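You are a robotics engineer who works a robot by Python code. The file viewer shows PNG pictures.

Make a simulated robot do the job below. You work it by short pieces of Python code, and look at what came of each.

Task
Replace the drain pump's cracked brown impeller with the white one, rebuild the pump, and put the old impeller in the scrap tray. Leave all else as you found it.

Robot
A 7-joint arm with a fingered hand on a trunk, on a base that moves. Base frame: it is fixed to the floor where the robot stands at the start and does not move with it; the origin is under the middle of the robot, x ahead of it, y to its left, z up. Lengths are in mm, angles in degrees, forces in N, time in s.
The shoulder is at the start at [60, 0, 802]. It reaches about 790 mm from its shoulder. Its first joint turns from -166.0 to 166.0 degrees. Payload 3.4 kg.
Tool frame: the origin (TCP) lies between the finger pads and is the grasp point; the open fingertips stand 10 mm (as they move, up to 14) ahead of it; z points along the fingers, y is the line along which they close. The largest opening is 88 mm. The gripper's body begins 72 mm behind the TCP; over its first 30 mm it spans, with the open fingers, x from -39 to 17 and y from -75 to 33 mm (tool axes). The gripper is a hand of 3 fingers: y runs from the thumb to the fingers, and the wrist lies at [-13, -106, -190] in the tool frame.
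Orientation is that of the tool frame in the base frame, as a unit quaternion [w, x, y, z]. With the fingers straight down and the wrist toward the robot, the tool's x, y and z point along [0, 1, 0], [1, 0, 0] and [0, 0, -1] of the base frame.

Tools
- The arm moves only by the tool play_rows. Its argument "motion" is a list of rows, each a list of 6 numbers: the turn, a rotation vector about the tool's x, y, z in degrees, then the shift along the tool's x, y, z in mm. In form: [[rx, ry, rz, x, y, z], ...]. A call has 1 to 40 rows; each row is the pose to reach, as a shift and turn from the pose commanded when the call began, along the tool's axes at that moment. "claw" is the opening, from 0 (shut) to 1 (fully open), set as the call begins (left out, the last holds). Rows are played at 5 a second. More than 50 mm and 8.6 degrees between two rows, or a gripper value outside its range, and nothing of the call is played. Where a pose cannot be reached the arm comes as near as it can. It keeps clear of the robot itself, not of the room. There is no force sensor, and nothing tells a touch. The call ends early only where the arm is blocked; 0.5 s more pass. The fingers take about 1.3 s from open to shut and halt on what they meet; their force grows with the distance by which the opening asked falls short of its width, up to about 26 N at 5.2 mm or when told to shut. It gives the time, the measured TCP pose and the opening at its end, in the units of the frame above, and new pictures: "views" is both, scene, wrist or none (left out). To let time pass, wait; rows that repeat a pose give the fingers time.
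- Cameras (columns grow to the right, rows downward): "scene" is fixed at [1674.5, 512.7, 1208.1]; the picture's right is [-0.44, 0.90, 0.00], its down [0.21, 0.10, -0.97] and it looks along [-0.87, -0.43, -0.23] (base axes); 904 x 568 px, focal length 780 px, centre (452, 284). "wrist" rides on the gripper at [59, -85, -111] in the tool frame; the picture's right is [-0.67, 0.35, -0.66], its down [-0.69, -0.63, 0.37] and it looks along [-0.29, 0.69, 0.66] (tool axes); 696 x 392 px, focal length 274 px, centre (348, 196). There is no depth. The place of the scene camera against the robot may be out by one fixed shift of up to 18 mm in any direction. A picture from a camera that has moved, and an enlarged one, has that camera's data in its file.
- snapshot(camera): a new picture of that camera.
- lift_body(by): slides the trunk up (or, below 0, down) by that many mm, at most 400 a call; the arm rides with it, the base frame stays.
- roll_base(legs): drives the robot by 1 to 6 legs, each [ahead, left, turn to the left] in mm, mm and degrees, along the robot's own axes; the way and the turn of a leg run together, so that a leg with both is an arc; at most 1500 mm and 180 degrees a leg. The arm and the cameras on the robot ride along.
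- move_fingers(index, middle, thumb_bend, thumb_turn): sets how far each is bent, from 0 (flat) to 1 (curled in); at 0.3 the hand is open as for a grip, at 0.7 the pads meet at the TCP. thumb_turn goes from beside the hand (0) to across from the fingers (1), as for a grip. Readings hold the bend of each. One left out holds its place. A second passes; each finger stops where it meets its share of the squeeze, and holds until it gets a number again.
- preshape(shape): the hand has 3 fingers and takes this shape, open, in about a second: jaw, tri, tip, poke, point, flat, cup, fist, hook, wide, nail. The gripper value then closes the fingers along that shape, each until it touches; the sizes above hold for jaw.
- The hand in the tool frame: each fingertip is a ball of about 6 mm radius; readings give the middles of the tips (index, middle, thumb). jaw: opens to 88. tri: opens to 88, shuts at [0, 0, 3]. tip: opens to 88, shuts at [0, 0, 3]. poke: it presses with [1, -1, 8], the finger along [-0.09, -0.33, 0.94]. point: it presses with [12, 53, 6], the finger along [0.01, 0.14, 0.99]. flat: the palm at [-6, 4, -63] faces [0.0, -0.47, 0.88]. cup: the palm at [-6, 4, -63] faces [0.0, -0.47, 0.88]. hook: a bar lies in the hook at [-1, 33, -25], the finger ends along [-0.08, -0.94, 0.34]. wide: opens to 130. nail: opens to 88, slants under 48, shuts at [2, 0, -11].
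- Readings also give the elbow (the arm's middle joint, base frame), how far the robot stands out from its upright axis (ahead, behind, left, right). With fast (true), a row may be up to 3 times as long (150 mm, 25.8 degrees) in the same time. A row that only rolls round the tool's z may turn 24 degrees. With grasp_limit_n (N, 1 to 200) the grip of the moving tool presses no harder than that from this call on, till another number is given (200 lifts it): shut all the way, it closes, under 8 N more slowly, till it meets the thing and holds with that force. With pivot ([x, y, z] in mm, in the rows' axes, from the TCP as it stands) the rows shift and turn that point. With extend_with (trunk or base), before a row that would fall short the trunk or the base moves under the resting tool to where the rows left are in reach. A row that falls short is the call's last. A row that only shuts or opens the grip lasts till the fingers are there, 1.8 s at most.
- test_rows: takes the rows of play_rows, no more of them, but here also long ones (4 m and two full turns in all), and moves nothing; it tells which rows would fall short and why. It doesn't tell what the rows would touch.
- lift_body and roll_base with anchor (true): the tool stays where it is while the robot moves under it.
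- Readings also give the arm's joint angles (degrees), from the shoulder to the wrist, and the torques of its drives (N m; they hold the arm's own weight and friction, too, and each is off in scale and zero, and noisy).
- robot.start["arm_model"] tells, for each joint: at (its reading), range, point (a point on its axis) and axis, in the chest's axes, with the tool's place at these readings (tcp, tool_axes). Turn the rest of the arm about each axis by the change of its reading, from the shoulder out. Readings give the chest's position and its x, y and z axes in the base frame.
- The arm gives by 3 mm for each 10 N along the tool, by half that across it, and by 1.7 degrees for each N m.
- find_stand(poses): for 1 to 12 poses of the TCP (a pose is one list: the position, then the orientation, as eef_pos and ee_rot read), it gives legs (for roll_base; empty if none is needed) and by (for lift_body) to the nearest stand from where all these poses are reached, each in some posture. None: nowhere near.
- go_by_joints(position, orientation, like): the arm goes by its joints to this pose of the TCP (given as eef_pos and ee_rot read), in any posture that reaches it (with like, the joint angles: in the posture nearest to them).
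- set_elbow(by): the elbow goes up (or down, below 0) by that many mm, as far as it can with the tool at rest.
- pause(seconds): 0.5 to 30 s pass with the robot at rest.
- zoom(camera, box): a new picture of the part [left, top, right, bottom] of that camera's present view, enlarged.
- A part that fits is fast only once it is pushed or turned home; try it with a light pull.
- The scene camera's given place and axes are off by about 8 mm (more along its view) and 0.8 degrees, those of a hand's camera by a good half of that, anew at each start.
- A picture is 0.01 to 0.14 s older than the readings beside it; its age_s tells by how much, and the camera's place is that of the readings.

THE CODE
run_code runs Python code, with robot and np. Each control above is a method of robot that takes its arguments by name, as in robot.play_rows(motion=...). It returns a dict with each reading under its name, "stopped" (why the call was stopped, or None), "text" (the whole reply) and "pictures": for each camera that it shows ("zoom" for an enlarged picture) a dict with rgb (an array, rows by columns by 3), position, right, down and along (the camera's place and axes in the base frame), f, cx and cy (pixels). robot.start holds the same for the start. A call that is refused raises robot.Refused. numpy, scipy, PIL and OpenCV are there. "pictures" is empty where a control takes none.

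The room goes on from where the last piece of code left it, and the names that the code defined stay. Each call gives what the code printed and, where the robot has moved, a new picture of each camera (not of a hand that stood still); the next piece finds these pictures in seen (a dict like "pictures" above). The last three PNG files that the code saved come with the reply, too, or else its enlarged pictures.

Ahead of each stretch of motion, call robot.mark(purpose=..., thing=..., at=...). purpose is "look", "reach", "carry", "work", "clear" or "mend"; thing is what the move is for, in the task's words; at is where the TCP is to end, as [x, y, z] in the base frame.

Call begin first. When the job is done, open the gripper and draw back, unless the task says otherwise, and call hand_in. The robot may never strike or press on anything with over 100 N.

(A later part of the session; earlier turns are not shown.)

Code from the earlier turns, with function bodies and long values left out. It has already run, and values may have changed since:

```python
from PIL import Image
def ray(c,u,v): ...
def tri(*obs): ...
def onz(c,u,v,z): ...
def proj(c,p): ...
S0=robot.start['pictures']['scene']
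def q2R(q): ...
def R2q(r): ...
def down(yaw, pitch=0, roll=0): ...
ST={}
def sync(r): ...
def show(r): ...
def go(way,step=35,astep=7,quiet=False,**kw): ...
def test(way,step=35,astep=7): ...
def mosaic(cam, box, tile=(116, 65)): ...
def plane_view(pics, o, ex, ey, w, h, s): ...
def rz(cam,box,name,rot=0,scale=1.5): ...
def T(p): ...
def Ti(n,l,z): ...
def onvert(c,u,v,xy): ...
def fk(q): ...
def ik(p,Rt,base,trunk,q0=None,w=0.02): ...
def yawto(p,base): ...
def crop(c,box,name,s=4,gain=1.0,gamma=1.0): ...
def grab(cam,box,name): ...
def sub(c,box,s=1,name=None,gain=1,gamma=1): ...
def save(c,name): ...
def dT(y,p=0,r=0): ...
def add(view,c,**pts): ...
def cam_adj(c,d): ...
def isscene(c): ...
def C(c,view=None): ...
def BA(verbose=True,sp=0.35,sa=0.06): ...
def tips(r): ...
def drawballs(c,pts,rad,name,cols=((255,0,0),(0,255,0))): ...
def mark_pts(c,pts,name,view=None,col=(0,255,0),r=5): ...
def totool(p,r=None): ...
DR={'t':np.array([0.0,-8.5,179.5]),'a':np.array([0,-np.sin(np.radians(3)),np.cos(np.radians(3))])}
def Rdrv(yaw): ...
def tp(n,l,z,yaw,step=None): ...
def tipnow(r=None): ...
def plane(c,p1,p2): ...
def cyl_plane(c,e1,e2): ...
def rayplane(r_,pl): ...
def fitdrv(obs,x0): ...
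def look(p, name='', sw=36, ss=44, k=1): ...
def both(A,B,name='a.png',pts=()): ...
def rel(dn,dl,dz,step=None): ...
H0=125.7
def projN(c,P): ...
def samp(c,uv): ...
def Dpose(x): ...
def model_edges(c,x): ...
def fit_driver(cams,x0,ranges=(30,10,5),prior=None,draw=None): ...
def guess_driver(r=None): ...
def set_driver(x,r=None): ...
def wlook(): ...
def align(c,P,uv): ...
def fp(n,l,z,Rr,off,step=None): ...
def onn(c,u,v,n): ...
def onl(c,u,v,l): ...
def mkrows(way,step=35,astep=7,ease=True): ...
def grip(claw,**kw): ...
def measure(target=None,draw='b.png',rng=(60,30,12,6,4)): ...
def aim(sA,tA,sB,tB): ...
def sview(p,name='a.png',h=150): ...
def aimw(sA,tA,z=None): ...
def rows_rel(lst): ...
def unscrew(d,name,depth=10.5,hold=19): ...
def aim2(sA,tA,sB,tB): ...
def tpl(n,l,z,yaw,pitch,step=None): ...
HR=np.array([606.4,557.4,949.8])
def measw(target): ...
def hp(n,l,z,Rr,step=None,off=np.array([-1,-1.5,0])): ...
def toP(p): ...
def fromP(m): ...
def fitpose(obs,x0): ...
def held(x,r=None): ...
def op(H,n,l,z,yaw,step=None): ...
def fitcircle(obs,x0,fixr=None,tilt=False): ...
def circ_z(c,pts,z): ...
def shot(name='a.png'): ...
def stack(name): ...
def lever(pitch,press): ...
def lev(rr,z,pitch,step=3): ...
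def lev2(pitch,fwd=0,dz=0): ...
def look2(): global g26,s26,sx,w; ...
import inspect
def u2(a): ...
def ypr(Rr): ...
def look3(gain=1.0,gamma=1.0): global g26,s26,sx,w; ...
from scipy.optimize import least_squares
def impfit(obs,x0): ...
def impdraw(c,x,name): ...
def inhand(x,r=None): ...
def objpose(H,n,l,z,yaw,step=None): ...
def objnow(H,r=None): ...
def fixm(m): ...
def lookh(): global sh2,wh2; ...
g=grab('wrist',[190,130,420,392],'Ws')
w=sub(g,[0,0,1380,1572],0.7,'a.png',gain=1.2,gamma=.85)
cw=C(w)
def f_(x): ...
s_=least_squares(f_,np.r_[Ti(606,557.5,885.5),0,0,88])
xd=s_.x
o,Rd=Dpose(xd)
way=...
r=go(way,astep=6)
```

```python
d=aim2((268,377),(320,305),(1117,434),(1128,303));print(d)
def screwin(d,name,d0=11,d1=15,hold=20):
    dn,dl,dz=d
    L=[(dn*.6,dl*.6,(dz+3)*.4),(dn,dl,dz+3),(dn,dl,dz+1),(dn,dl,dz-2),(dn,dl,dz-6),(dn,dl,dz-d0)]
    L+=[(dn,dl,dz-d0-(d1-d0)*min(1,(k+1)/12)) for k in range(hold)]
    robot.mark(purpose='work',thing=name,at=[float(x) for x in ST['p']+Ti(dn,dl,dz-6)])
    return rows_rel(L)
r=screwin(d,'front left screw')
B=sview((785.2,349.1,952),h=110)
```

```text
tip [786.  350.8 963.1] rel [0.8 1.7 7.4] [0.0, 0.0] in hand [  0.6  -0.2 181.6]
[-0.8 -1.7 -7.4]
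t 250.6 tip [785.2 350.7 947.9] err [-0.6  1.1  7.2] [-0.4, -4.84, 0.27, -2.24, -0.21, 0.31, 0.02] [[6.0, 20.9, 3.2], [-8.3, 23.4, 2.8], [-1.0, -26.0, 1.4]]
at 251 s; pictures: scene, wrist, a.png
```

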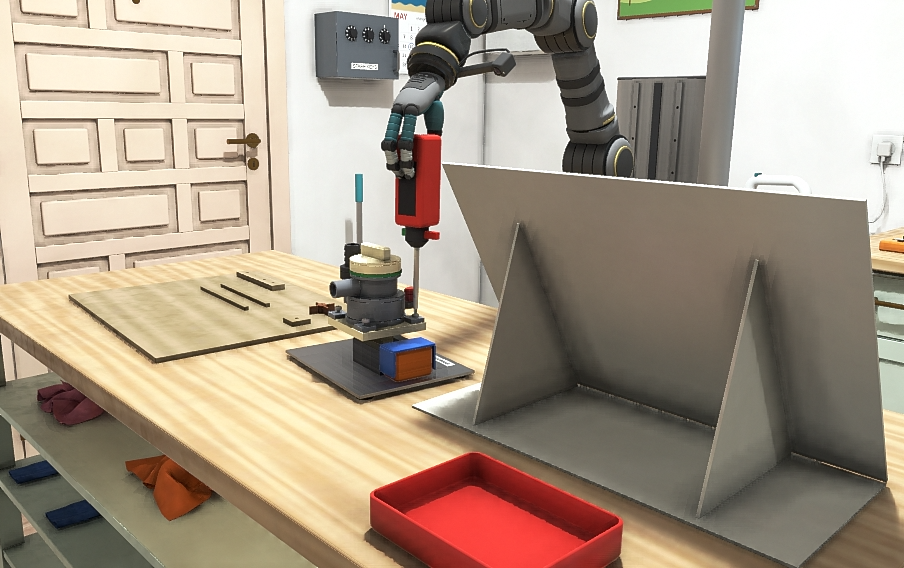

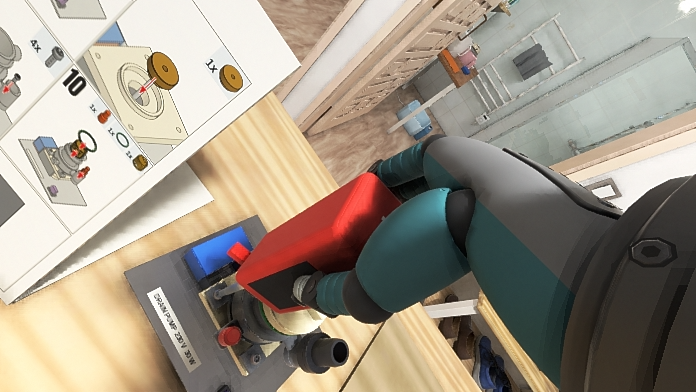

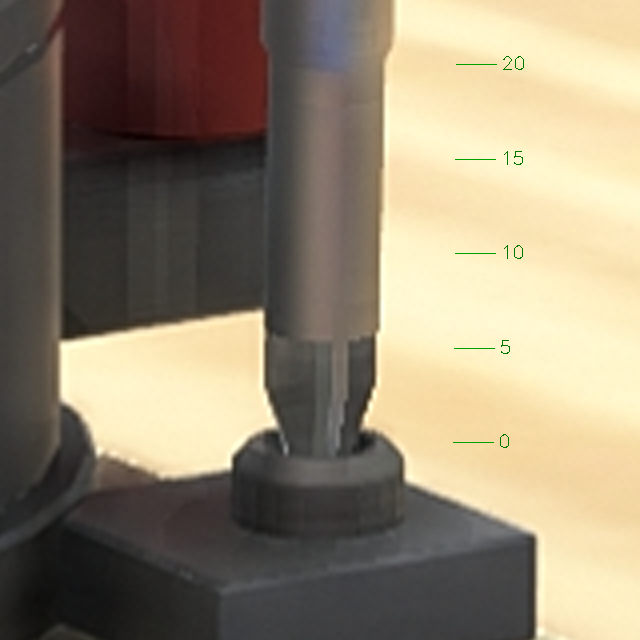

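```python
DR['t']=totool(Ti(785.2,349.1,949.0));print(DR['t'])
robot.mark(purpose='carry',thing='power driver',at=[float(a) for a in tp(845.6,270.4,963,35)[0]])
way=[rel(0,0,22,12),tp(784,351,1010,15,35),tp(792,340,1046,18,30),tp(838,280,1048,31,35),tp(847,269,1015,35,30),tp(846.5,269.5,964,35,25)]
test(way)
r=go(way,astep=6);print(r['fingertips'],tipnow())
x=measure((845.6,270.4,955.7))
```

```text
[ -0.9  -0.7 180.5]
11 would fall short: row 7, 8, 9 (row 7: the arm is stretched; short by 23.0 mm and 4.0 degrees; another posture of the arm reaches the last pose; with extend_with the robot looks for a place from which the rows are in reach)
fingertips at the last pose, as now bent (base frame): [[909.0, -23.0, 1141.0], [912.0, -37.0, 1141.0], [863.0, -36.0, 1142.0]]
{'stopped': None, 'clock': 253.7, 'eef_pos': [877.2, 6.7, 1226.8], 'ee_rot': [0.003, 0.668, 0.744, -0.01], 'width': 30.5, 'bend': [0.56, 0.54, 0.6, 1.0], 'joint angles': [-3.6, 51.3, 4.0, 11.8, 8.6, 82.5, -19.9], 'joint torques': [-0.55, -15.38, 0.37, -5.93, 0.31, -0.81, 0.12], 'robot x, y, heading': [251.4, 139.5, -20.4], 'trunk travel left (down, up)': [-583.0, 7.0], 'elbow': [522.7, 57.4, 1249.7]}
err [-11.9  39.5  82.3] [-0.4  0.  -8.8]
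[[5.0, 22.5, 3.8], [-9.1, 23.9, 3.9], [-4.4, -24.8, 1.9]] [ 821.5  301.5 1046.4]
driver fit: tip [ 823.   298.6 1048.4] lean [-0.2  1. ] yaw 31.6 n 106 inl 88
in hand [ -4.2  -0.5 178.5] [ 0.   0.4 57.3] 5.4
at 254 s; pictures: scene, wrist, a.png
```

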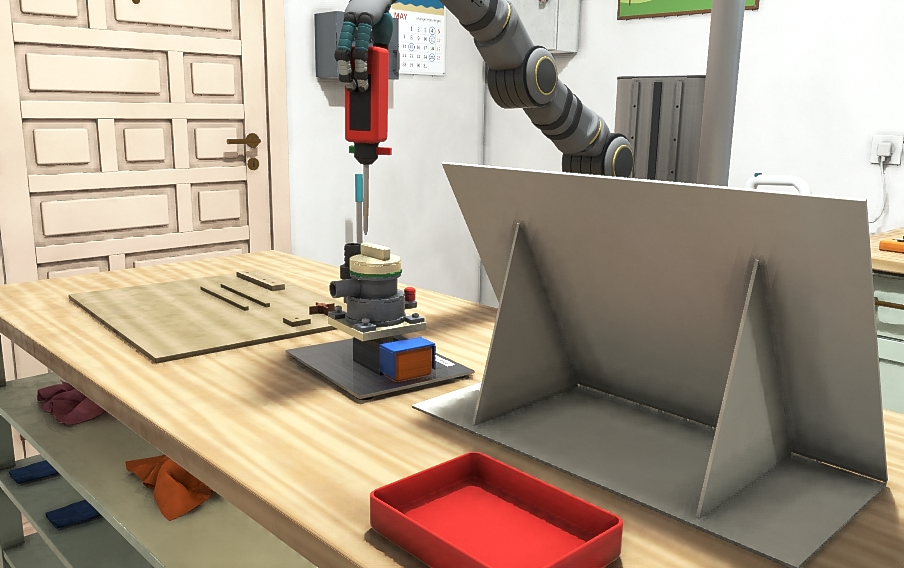

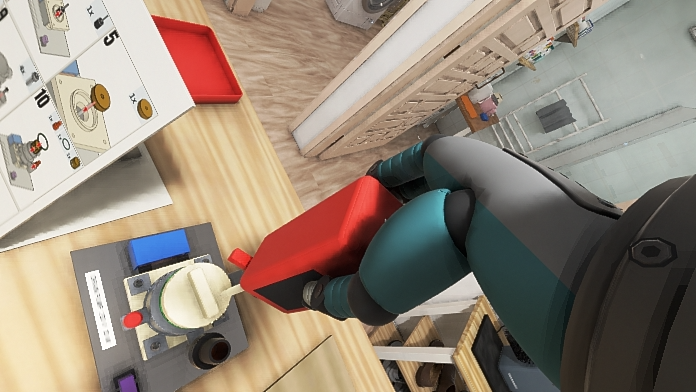

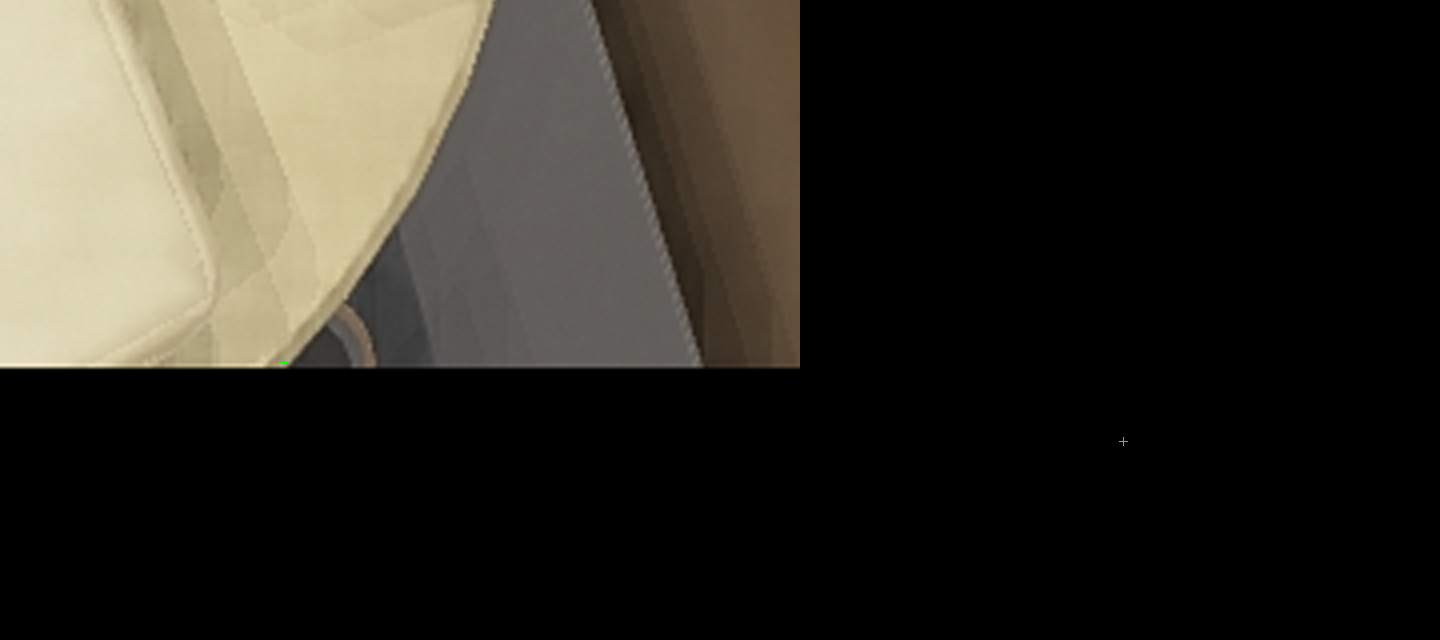

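```python
sync(ST['last'])
def gos(way,step=35,astep=7,**kw):
    rows,p,q=mkrows(way,step,astep);t=robot.test_rows(motion=rows)['text']
    if not t.startswith('every row'): print('NOT PLAYED',t);return None
    r=go(way,step,astep,**kw);e=np.linalg.norm(np.array(r['eef_pos'])-p)
    if e>6 and not r['stopped']: print('OFF by',e)
    return r
way=[tpl(835,285,1046,31,5,15),tpl(846,271,1034,34,7,18),tpl(846.5,270,1000,35,4,25),tp(846,270,964,35,20)]
r=gos(way,astep=4)
if r: print(r['fingertips'],tipnow());x=measure((845.6,270.4,955.7))
```

```text
{'stopped': None, 'clock': 255.7, 'eef_pos': [888.3, -31.7, 1142.3], 'ee_rot': [-0.001, 0.61, 0.793, 0.001], 'width': 30.5, 'bend': [0.56, 0.54, 0.6, 1.0], 'joint angles': [7.3, 47.0, 16.0, 37.2, 9.4, 66.0, -36.2], 'joint torques': [-0.02, -15.47, 1.77, -7.2, 0.5, -0.69, 0.05], 'robot x, y, heading': [251.4, 139.5, -20.4], 'trunk travel left (down, up)': [-583.0, 7.0], 'elbow': [499.7, 27.0, 1264.1]}
err [ 0.4 -0.6 -0.2] [ 0.3 -0.3 -0.1]
[[5.0, 22.5, 3.8], [-9.1, 23.9, 3.9], [-3.2, -24.7, 1.5]] [847.3 270.7 963.8]
driver fit: tip [846.8 270.9 962.3] lean [-0.7  0. ] yaw 39.1 n 99 inl 87
in hand [ -3.7  -0.9 180. ] [-0.6  0.6 57.3] 4.3
at 256 s; pictures: scene, wrist, a.png
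```

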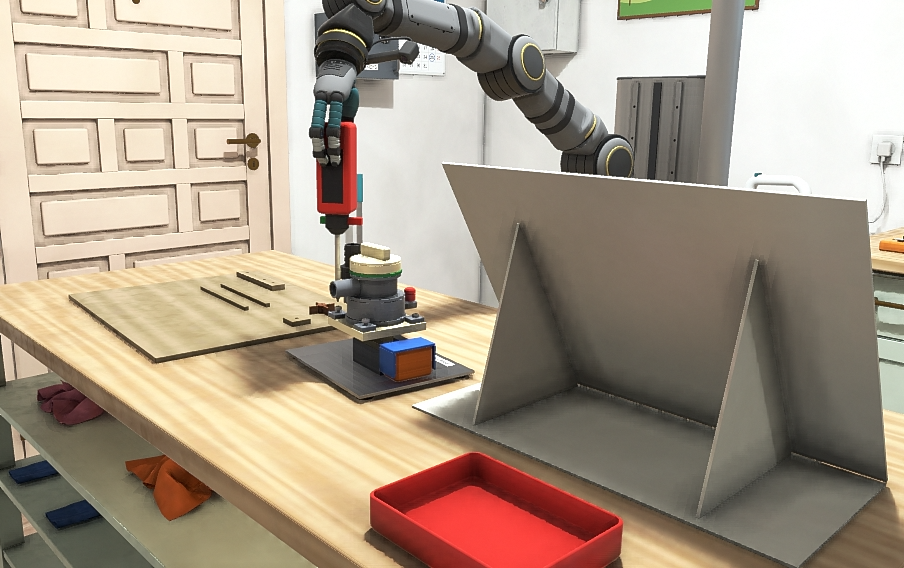

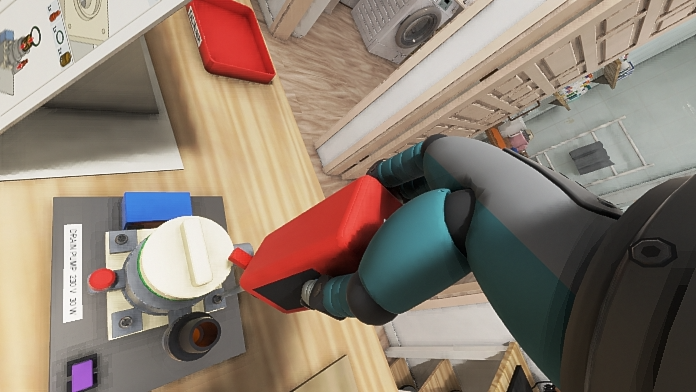

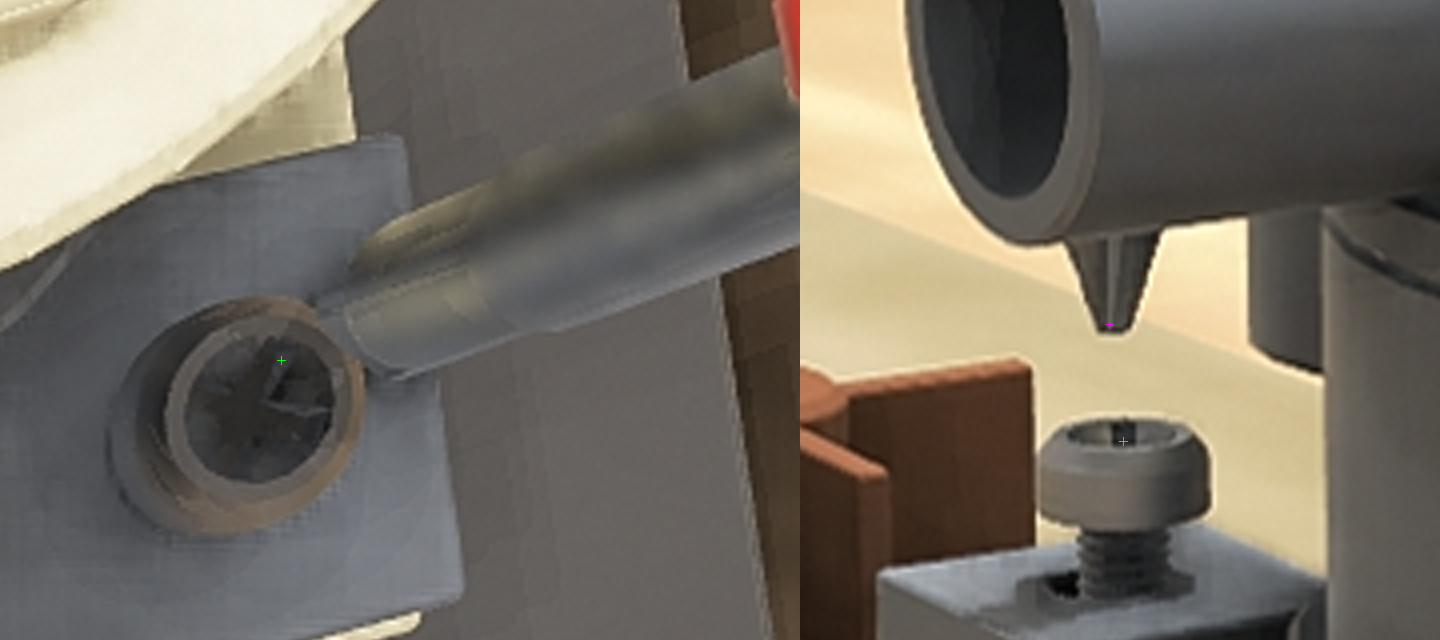

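```python
d=aim2((260,406),(345,330),(1123,433),(1113,331));print(d)
r=screwin(d,'back right screw')
B=sview((845.6,270.4,952),h=110)
```

```text
tip [847.4 272.  961.8] rel [1.8 1.6 6.1] [0.1, 0.1] in hand [ -3.2   0.3 180.5]
[-1.8 -1.6 -6.1]
t 261.0 tip [843.6 268.7 947.3] err [-2.5 -1.9  6.6] [0.25, -7.95, 0.54, -2.93, -0.32, 0.28, 0.1] [[5.0, 22.5, 3.8], [-9.1, 23.9, 3.9], [-4.5, -25.2, 2.1]]
at 262 s; pictures: scene, wrist, a.png
```

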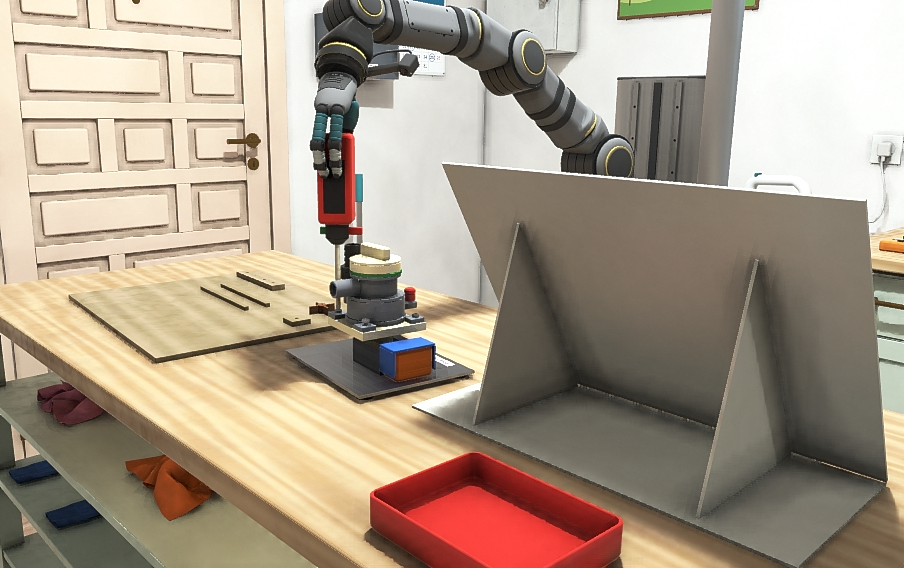

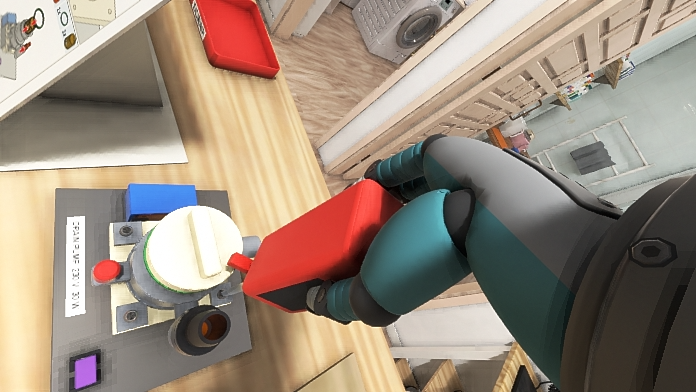

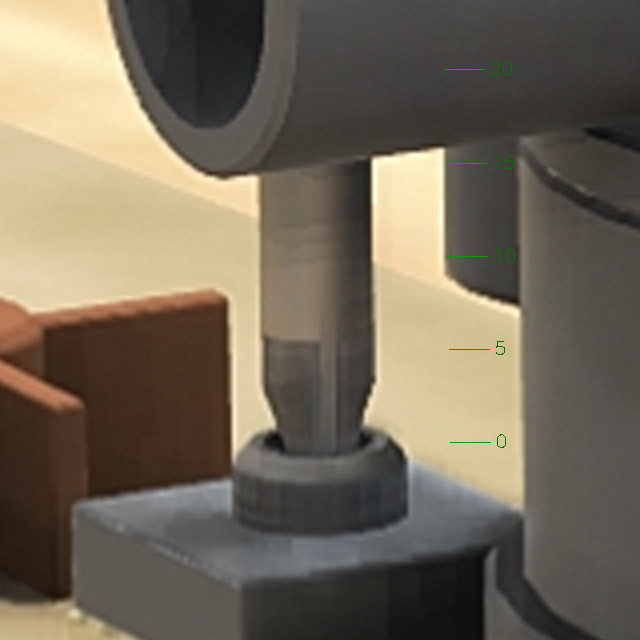

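```python
x=measure((845.6,270.4,952))
DR['t']=totool(Ti(845.6,270.4,949.0));print(DR['t'])
robot.mark(purpose='carry',thing='power driver',at=[float(a) for a in tp(855,339.6,963,10)[0]])
way=[rel(0,0,20,12),tpl(849,272,992,32,4,25),tpl(860,288,1011,27,8,22),tpl(865,320,1011,17,8,25),tpl(858,338,992,11,4,22),tp(856,339.8,964,10,18)]
r=gos(way,astep=5)
if r: print(r['fingertips'],tipnow());x=measure((855,339.6,955.7))
```

```text
driver fit: tip [841.7 266.8 949.7] lean [0.6 0.3] yaw 47.4 n 78 inl 61
in hand [ -3.6  -2.4 178.1] [-0.1 -0.9 57.3] 12.6
[ -2.9   2.9 178.8]
{'stopped': None, 'clock': 267.5, 'eef_pos': [914.3, 30.2, 1144.8], 'ee_rot': [0.005, 0.765, 0.644, 0.005], 'width': 30.0, 'bend': [0.55, 0.53, 0.6, 1.0], 'joint angles': [-8.6, 40.2, 4.2, 47.6, -3.5, 54.3, 1.6], 'joint torques': [-0.13, -14.43, 0.41, -7.74, 0.0, -0.81, 0.03], 'robot x, y, heading': [251.4, 139.5, -20.4], 'trunk travel left (down, up)': [-583.0, 7.0], 'elbow': [498.9, 80.2, 1286.2]}
err [-1.2  0.   2.1] [0.  0.1 0.2]
[[5.0, 22.5, 3.8], [-8.7, 24.4, 4.2], [-4.5, -25.2, 2.1]] [854.6 339.4 966.1]
driver fit: tip [852.1 337.7 965.2] lean [-1.5 -0.1] yaw 16.9 n 102 inl 89
in hand [ -4.1   0.1 179.6] [-0.3  0.7 57.3] 6.7
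at 268 s; pictures: scene, wrist, a.png
```

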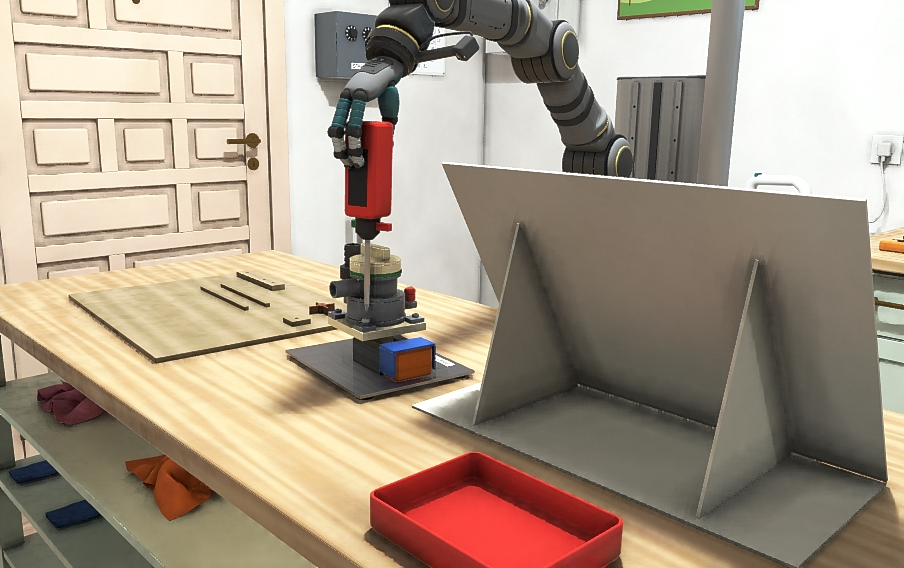

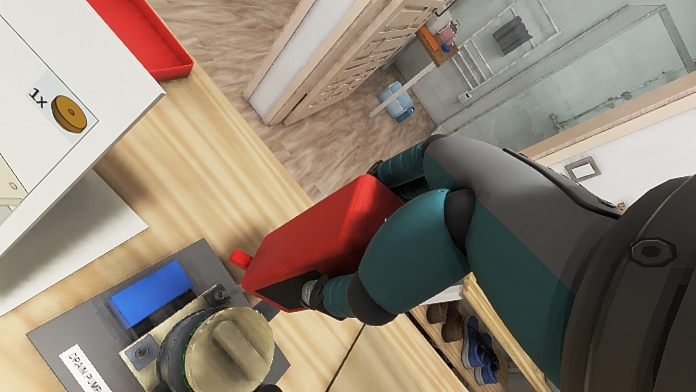

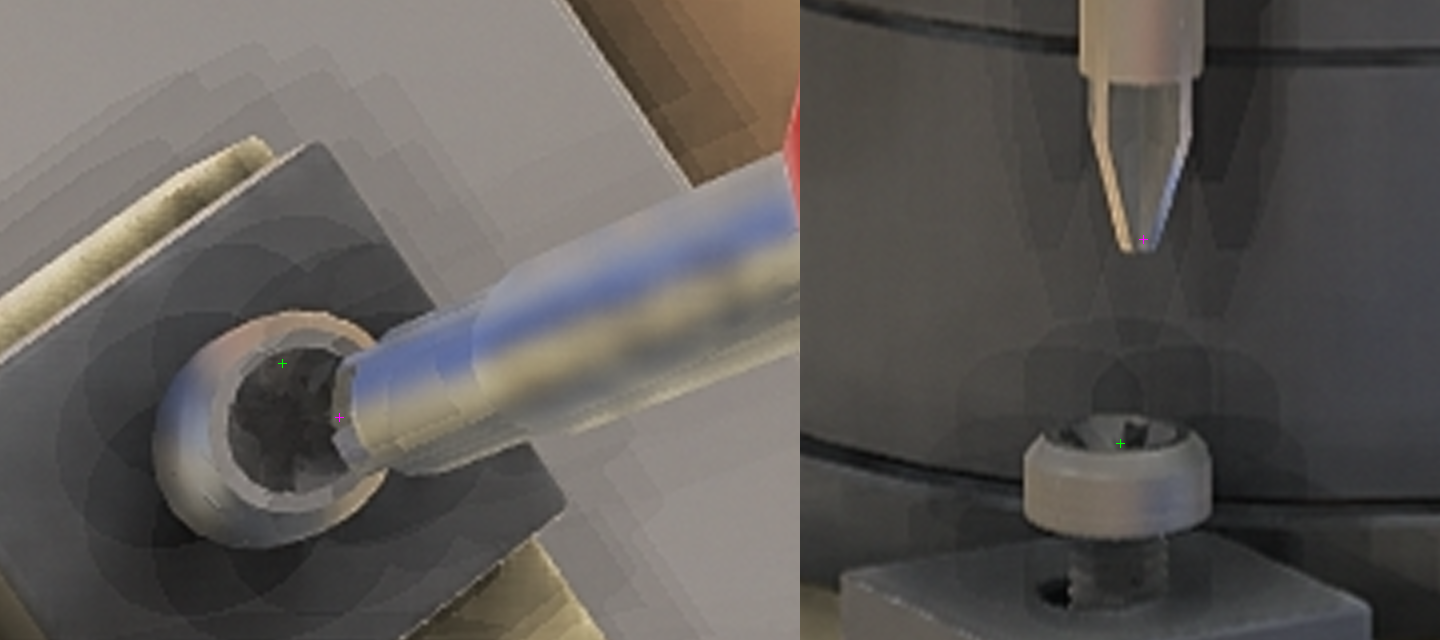

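```python
d=aim2((298,420),(362,415),(1118,434),(1138,249));print(d)
r=screwin(d,'back left screw',d1=15.5,hold=19)
B=sview((855,339.6,952),h=110)
```

```text
tip [853.7 339.3 964.9] rel [-1.3 -0.3  9.2] [0.2, 0.2] in hand [ -2.8   1.9 179.9]
[ 1.3  0.3 -9.2]
t 273.1 tip [856.3 341.8 946.2] err [-0.2  1.1  5.9] [-0.82, -7.89, 0.31, -3.0, -0.14, 0.34, 0.0] [[7.3, 19.0, 2.6], [-7.7, 26.2, 2.7], [-11.0, -25.4, 1.2]]
at 274 s; pictures: scene, wrist, a.png
```

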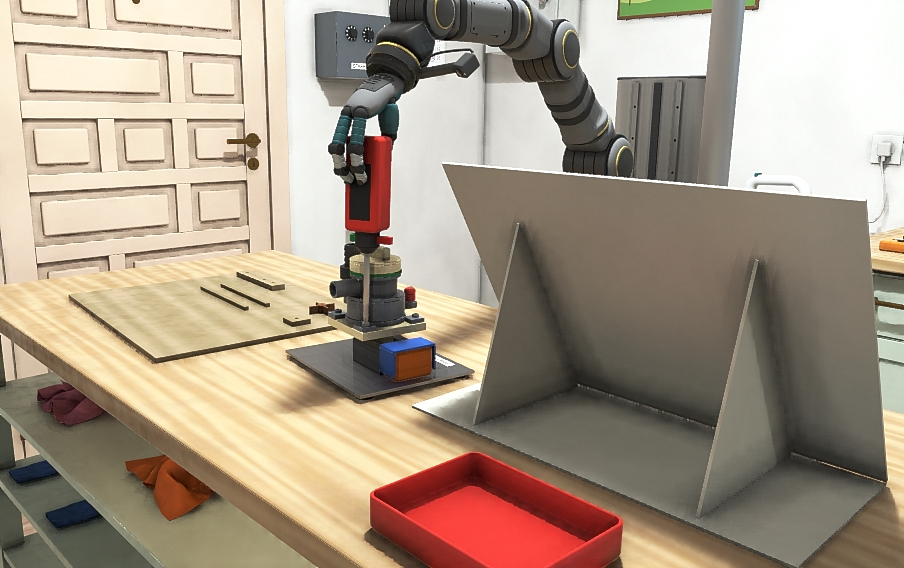

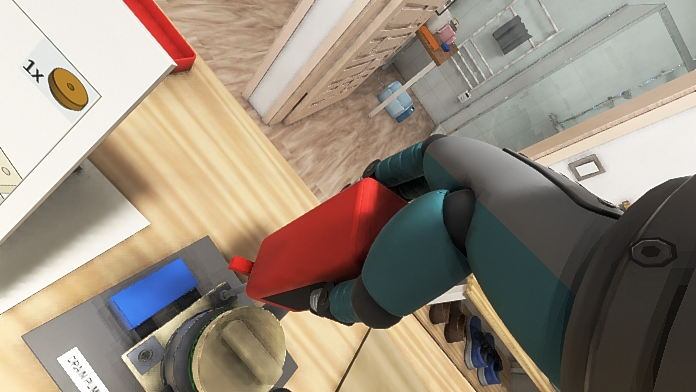

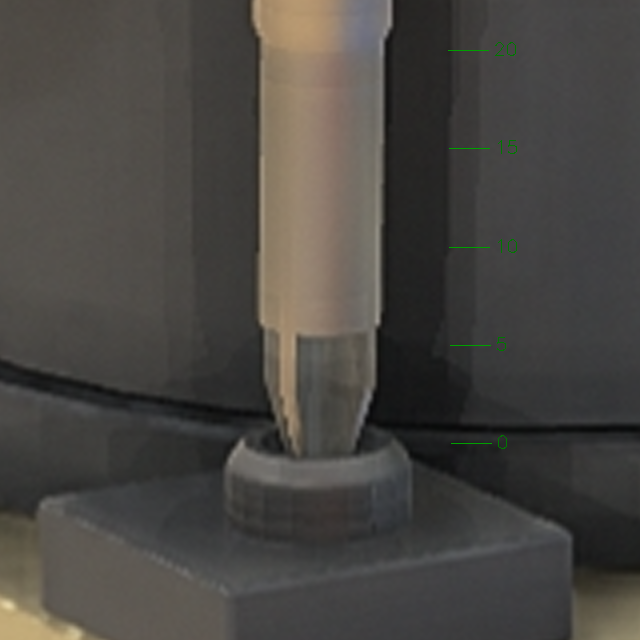

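```python
import time
ims=[]
for k in range(3):
    z=robot.zoom(camera='scene',box=[290,120,440,214]);ims.append(z['pictures']['zoom']['rgb'][:,250:700])
    print({k_:v for k_,v in z.items() if k_ not in('pictures',)})
    time.sleep(0.3)
Image.fromarray(np.hstack(ims)).save('a.png')
x=measure((855,339.6,952))
Image.fromarray(np.hstack(ims)).save('b.png')
```

```text
{'stopped': None, 'text': '6.03 times; it has an f, cx and cy of its own', '6.03 times; it has an f, cx and cy of its own': ''}
{'stopped': None, 'text': '6.03 times; it has an f, cx and cy of its own', '6.03 times; it has an f, cx and cy of its own': ''}
{'stopped': None, 'text': '6.03 times; it has an f, cx and cy of its own', '6.03 times; it has an f, cx and cy of its own': ''}
driver fit: tip [868.6 357.5 948.1] lean [ -9.8 -11.7] yaw 35.5 n 65 inl 55
in hand [ 10.4  16.8 178.5] [ 9.4 10.4 55.6] 25.4
at 276 s; pictures: a.png, b.png
```

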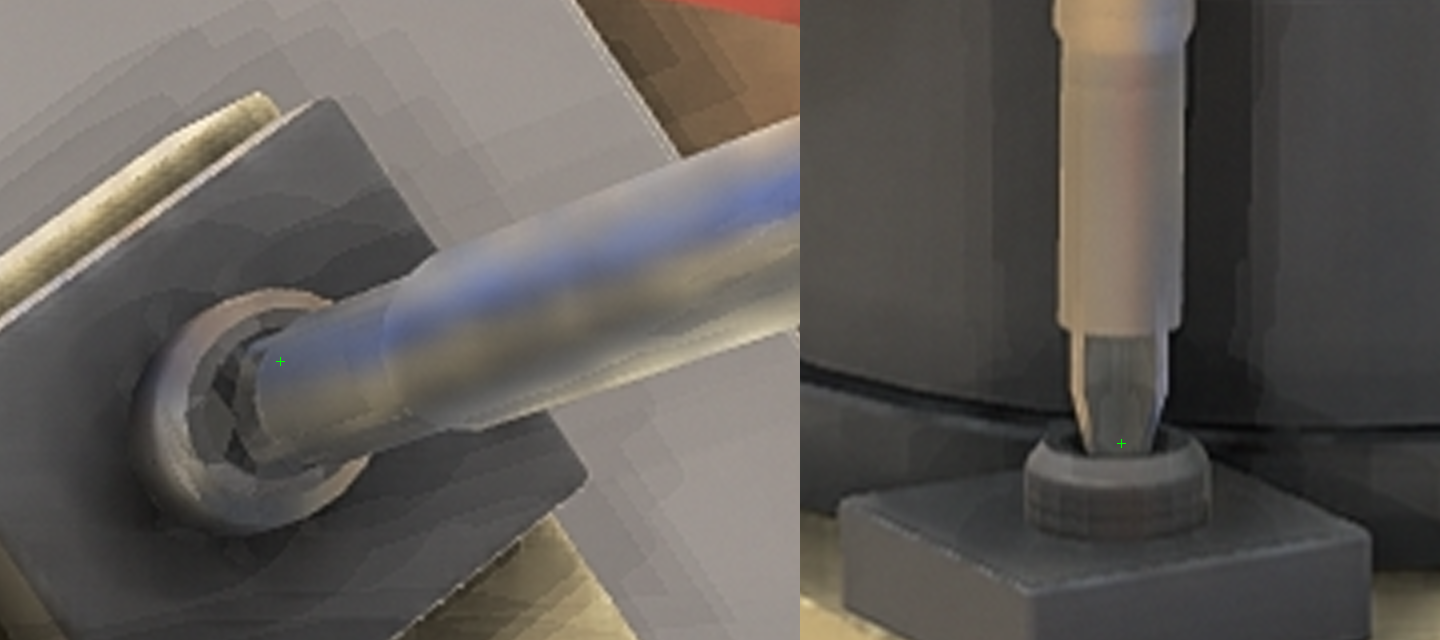

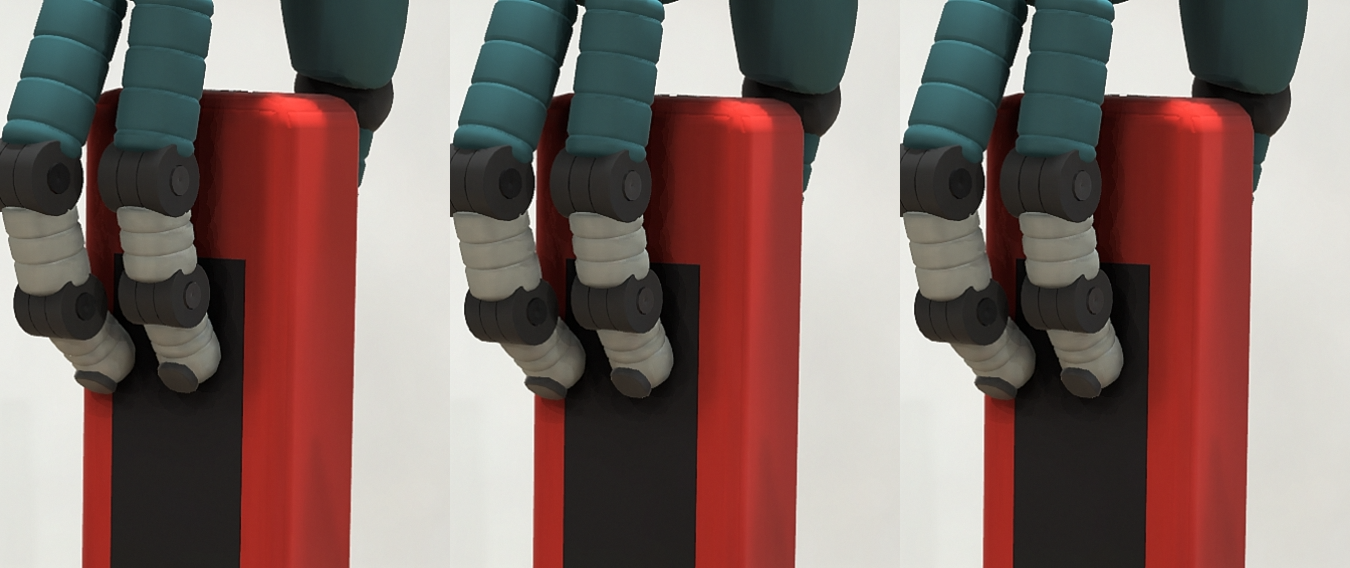

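```python
def bitview(p):
    P=Ti(*p);u,v=proj(C(S0),P);x0=int(round(u-75));y0=int(round(v-47))
    z=robot.zoom(camera='scene',box=[x0,y0,x0+150,y0+94])['pictures']['zoom']
    u,v=proj(C(z),P);return sub(z,[int(u)-35,int(v)-70,int(u)+35,int(v)+40],4,gain=1.4,gamma=.8)['rgb']
ims=[bitview((855,339.6,952))]
for k in range(2):
    r=robot.pause(seconds=0.7);ST['last']=r;print(r['clock'],r['fingertips'],r['joint torques'],r['eef_pos'],ypr(q2R(r['ee_rot'])));ims.append(bitview((855,339.6,952)))
Image.fromarray(np.hstack(ims)).save('a.png')
```

```text
276.8 [[7.3, 19.0, 2.6], [-9.4, 24.5, 3.7], [-11.3, -26.3, 1.0]] [1.28, -7.21, -0.48, -2.19, -0.23, 0.48, 0.28] [914.3, 32.2, 1124.3] [10.3  1.1  0.3]
278.0 [[7.3, 19.0, 2.6], [-7.3, 24.6, 2.8], [-12.0, -24.3, 1.2]] [0.9, -8.37, 0.1, -2.93, -0.14, 0.2, 0.18] [915.6, 31.1, 1124.0] [10.   1.   0.2]
at 278 s; pictures: scene, wrist, a.png
```

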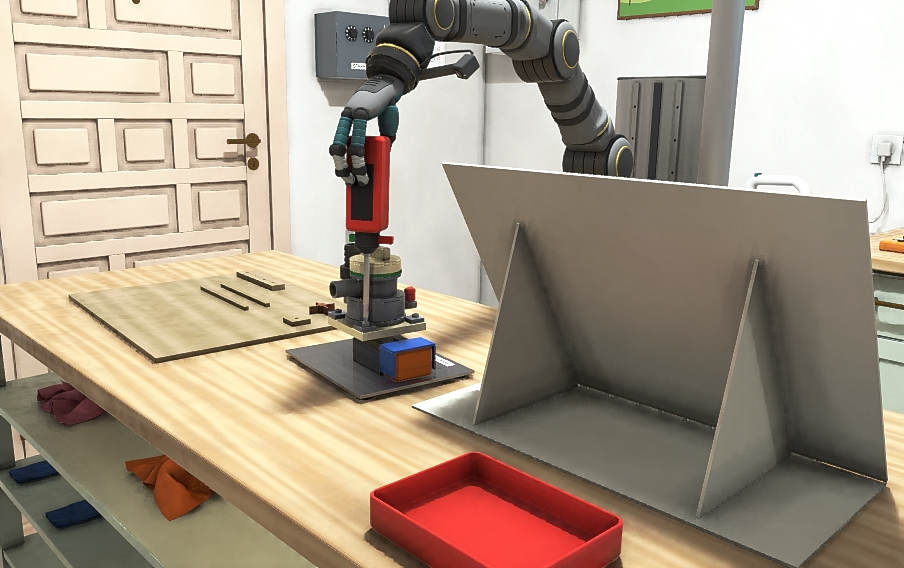

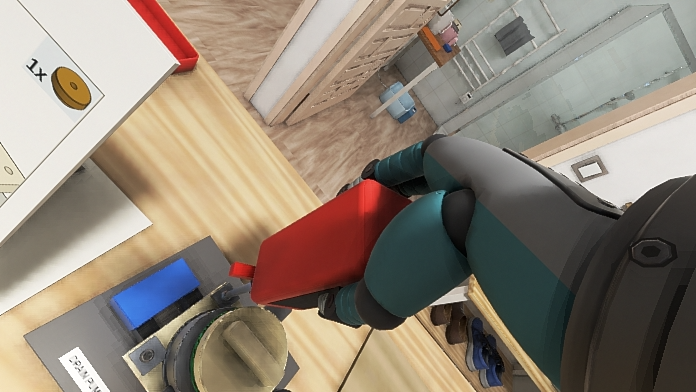

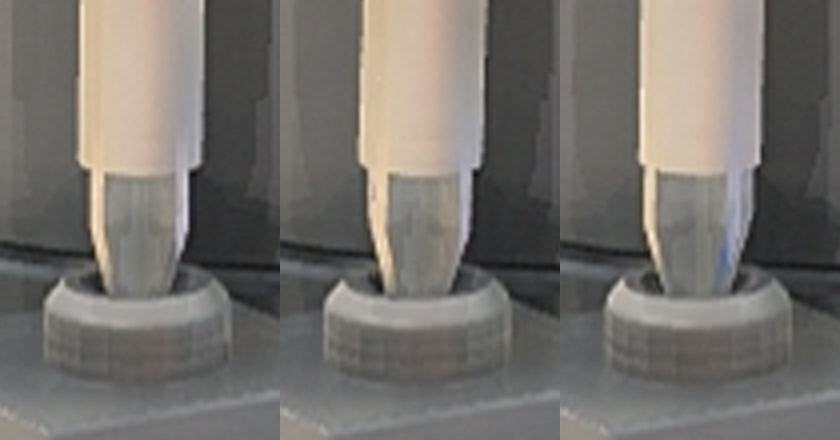

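```python
DR['t']=np.array([-3.5,1.0,178.5]);DR['a']=np.array([-0.3,0.7,57.3])/57.3;DR['yaw']=10.
robot.mark(purpose='carry',thing='power driver',at=[float(a) for a in tp(775.8,279.8,963,10)[0]])
r=go([rel(0,0,22,14),rel(0,0,40,20)]);print(r['fingertips'],tipnow())
x=measure(tuple(tipnow()))
```

```text
{'stopped': None, 'clock': 279.5, 'eef_pos': [915.6, 30.3, 1159.4], 'ee_rot': [0.004, 0.767, 0.642, 0.005], 'width': 29.4, 'bend': [0.57, 0.53, 0.6, 1.0], 'joint angles': [-9.0, 42.4, 4.1, 41.1, -3.6, 58.8, 1.8], 'joint torques': [-0.48, -14.73, 0.57, -6.93, 0.01, -0.91, 0.1], 'robot x, y, heading': [251.4, 139.5, -20.4], 'trunk travel left (down, up)': [-583.0, 7.0], 'elbow': [504.1, 82.5, 1280.5]}
err [-0.1  0.3 -0.7] [ 0.1  0.1 -0.3]
[[6.0, 19.4, 3.2], [-9.1, 24.4, 3.1], [-6.3, -26.6, 1.4]] [853.7 339.2 980.9]
driver fit: tip [855.6 337.2 983. ] lean [-2.3  0. ] yaw 22.9 n 99 inl 75
in hand [ -5.8   2.5 176.4] [-0.6  1.6 57.3] 13.0
at 279 s; pictures: scene, wrist, a.png
```

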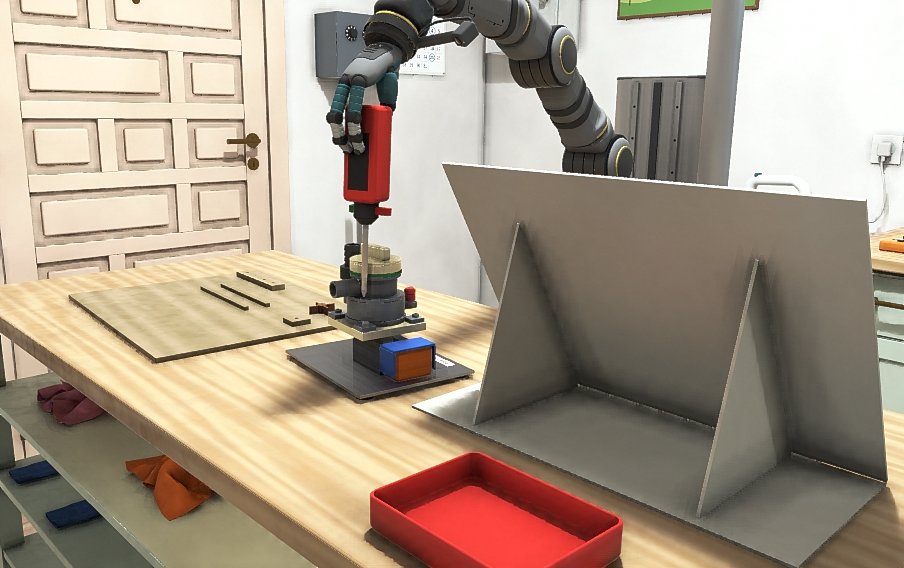

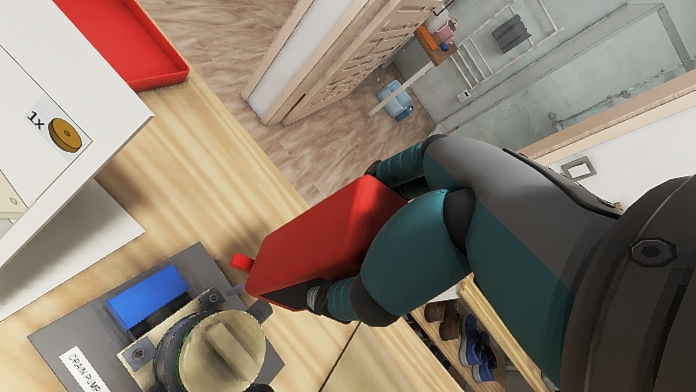

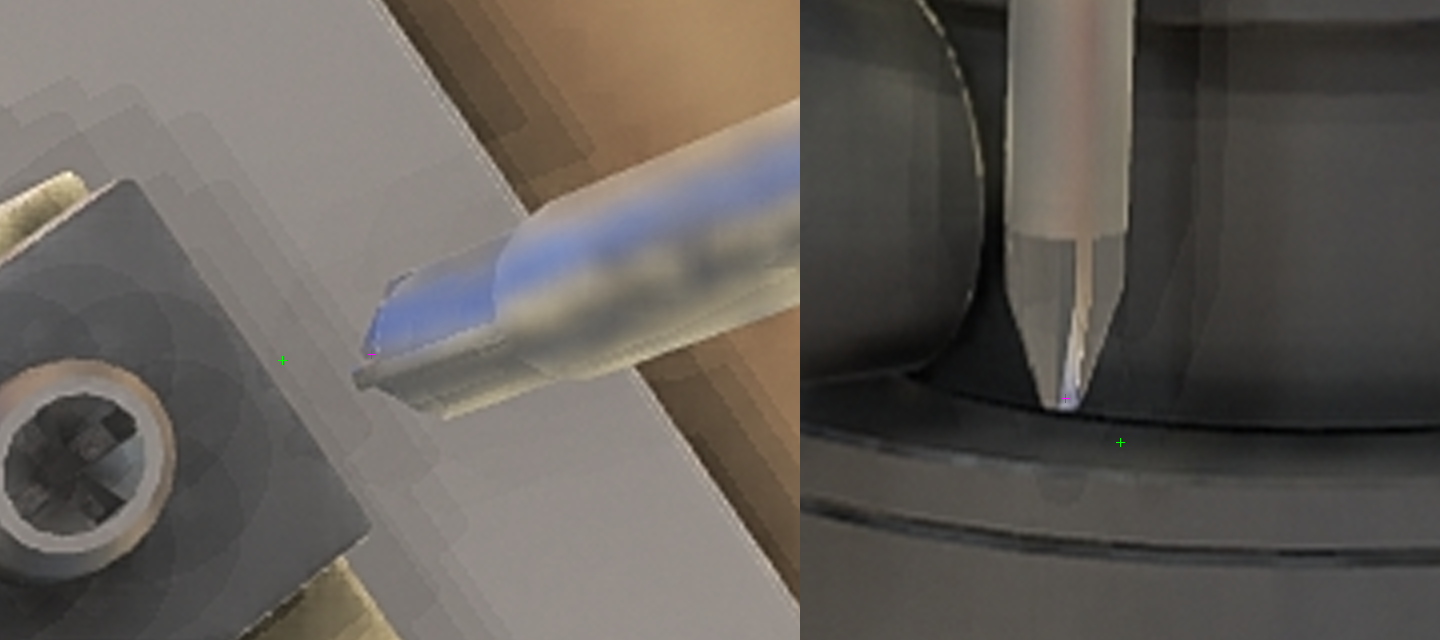

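```python
way=[tpl(856,339,1020,9,6,25),tpl(846,332,1046,8,8,22),tpl(790,291,1047,5,2,35),tp(776,280,1015,4,30),tp(775.8,279.8,964,4,25)]
r=gos(way,astep=5)
if r: print(r['fingertips'],tipnow());x=measure((775.8,279.8,955.7))
```

```text
{'stopped': None, 'clock': 281.6, 'eef_pos': [828.0, 1.3, 1138.2], 'ee_rot': [-0.015, 0.8, 0.6, -0.004], 'width': 29.7, 'bend': [0.58, 0.52, 0.6, 1.0], 'joint angles': [-4.6, 19.8, 2.1, 78.5, -2.1, 46.3, 3.6], 'joint torques': [0.19, -11.42, 0.42, -7.42, 0.08, -0.87, 0.03], 'robot x, y, heading': [251.4, 139.5, -20.4], 'trunk travel left (down, up)': [-583.0, 7.0], 'elbow': [422.6, 85.8, 1342.4]}
err [-0.   0.5 -2.2] [ 0.1  0.1 -0.3]
[[6.0, 19.4, 3.2], [-8.2, 24.8, 4.5], [-11.9, -25.2, 0.9]] [775.3 280.5 961.8]
driver fit: tip [772.1 276.2 963. ] lean [1.5 0.7] yaw 24.1 n 82 inl 66
in hand [ -9.8  -1.  175.2] [-1.2  0.1 57.3] 20.3
at 282 s; pictures: scene, wrist, a.png
```

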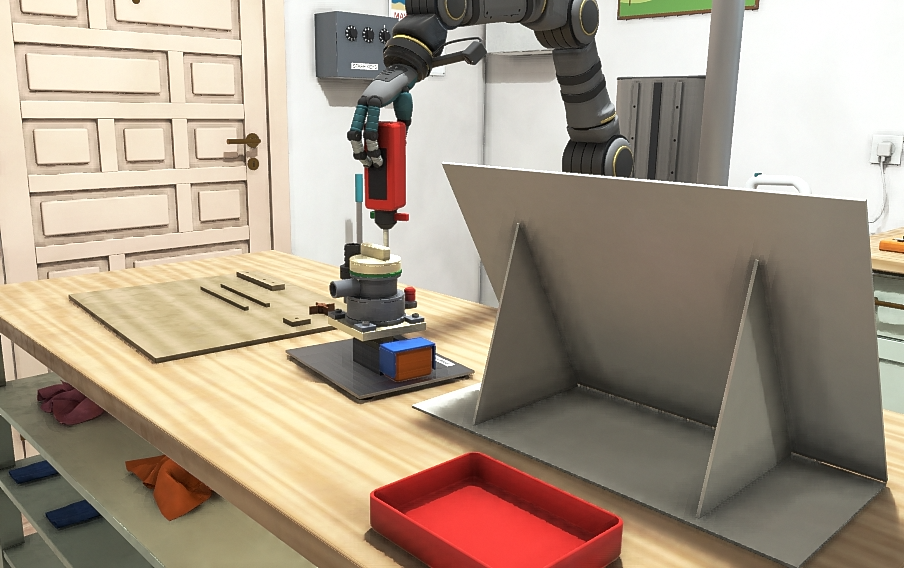

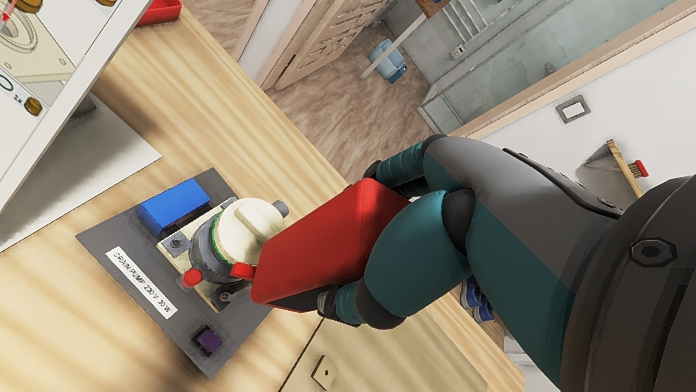

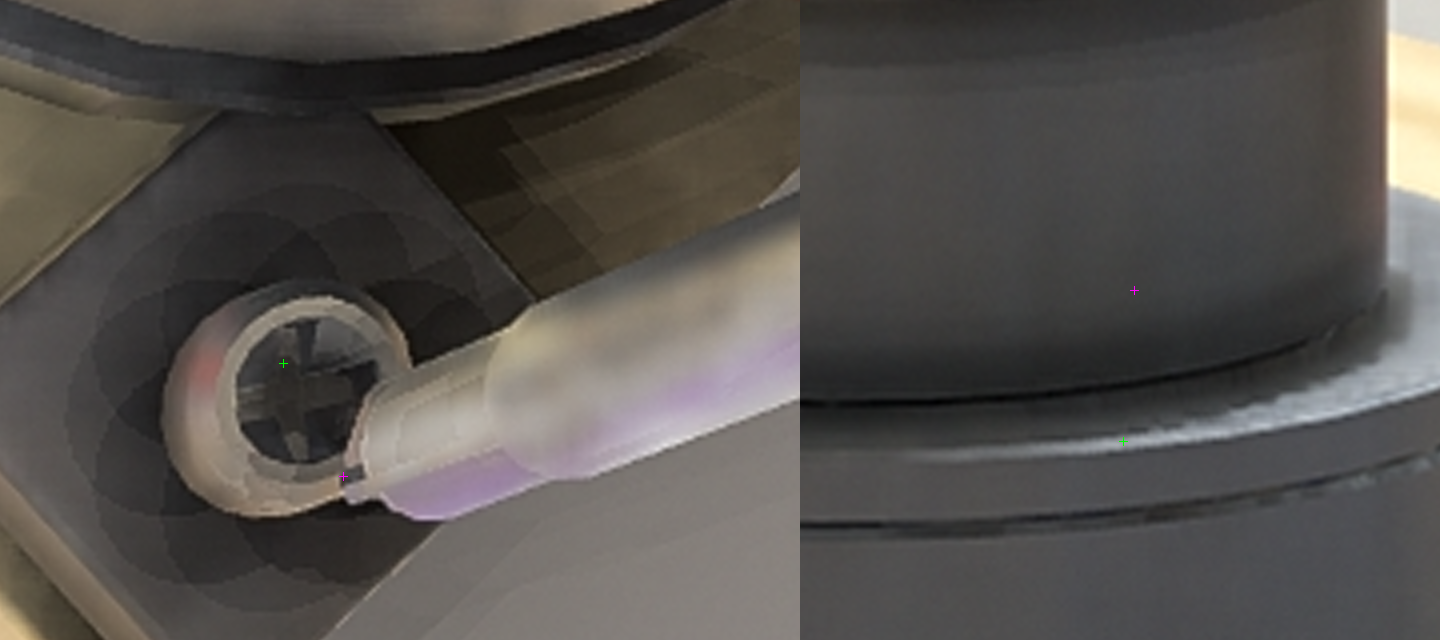

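```python
d=aimw((308,392),(365,462),962.0)
Rr=ST['R']
r=screwin(d,'front right screw',d1=15.5,hold=19)
def wview(p,name='a.png'):
    gw=grab('wrist',[180,255,296,325],'Wd');cw=C(gw);u,v=proj(cw,Ti(*p));return sub(cw,[int(u)-70,int(v)-70,int(u)+110,int(v)+70],4,name,gain=1.3,gamma=.85)
A=wview((775.8,279.8,952))
```

```text
tip [773.5 277.3 962. ] to go [ 2.3  2.5 -6.3] in hand [ -8.9   0.5 176.2]
t 286.7 tip [776.4 278.7 947.6] err [-0.5 -0.8  7.4] [0.14, -5.38, 0.59, -2.41, 0.1, 0.35, 0.14] [[5.9, 19.3, 2.9], [-8.7, 24.8, 3.5], [-11.9, -25.2, 0.9]]
at 288 s; pictures: scene, wrist, a.png
```

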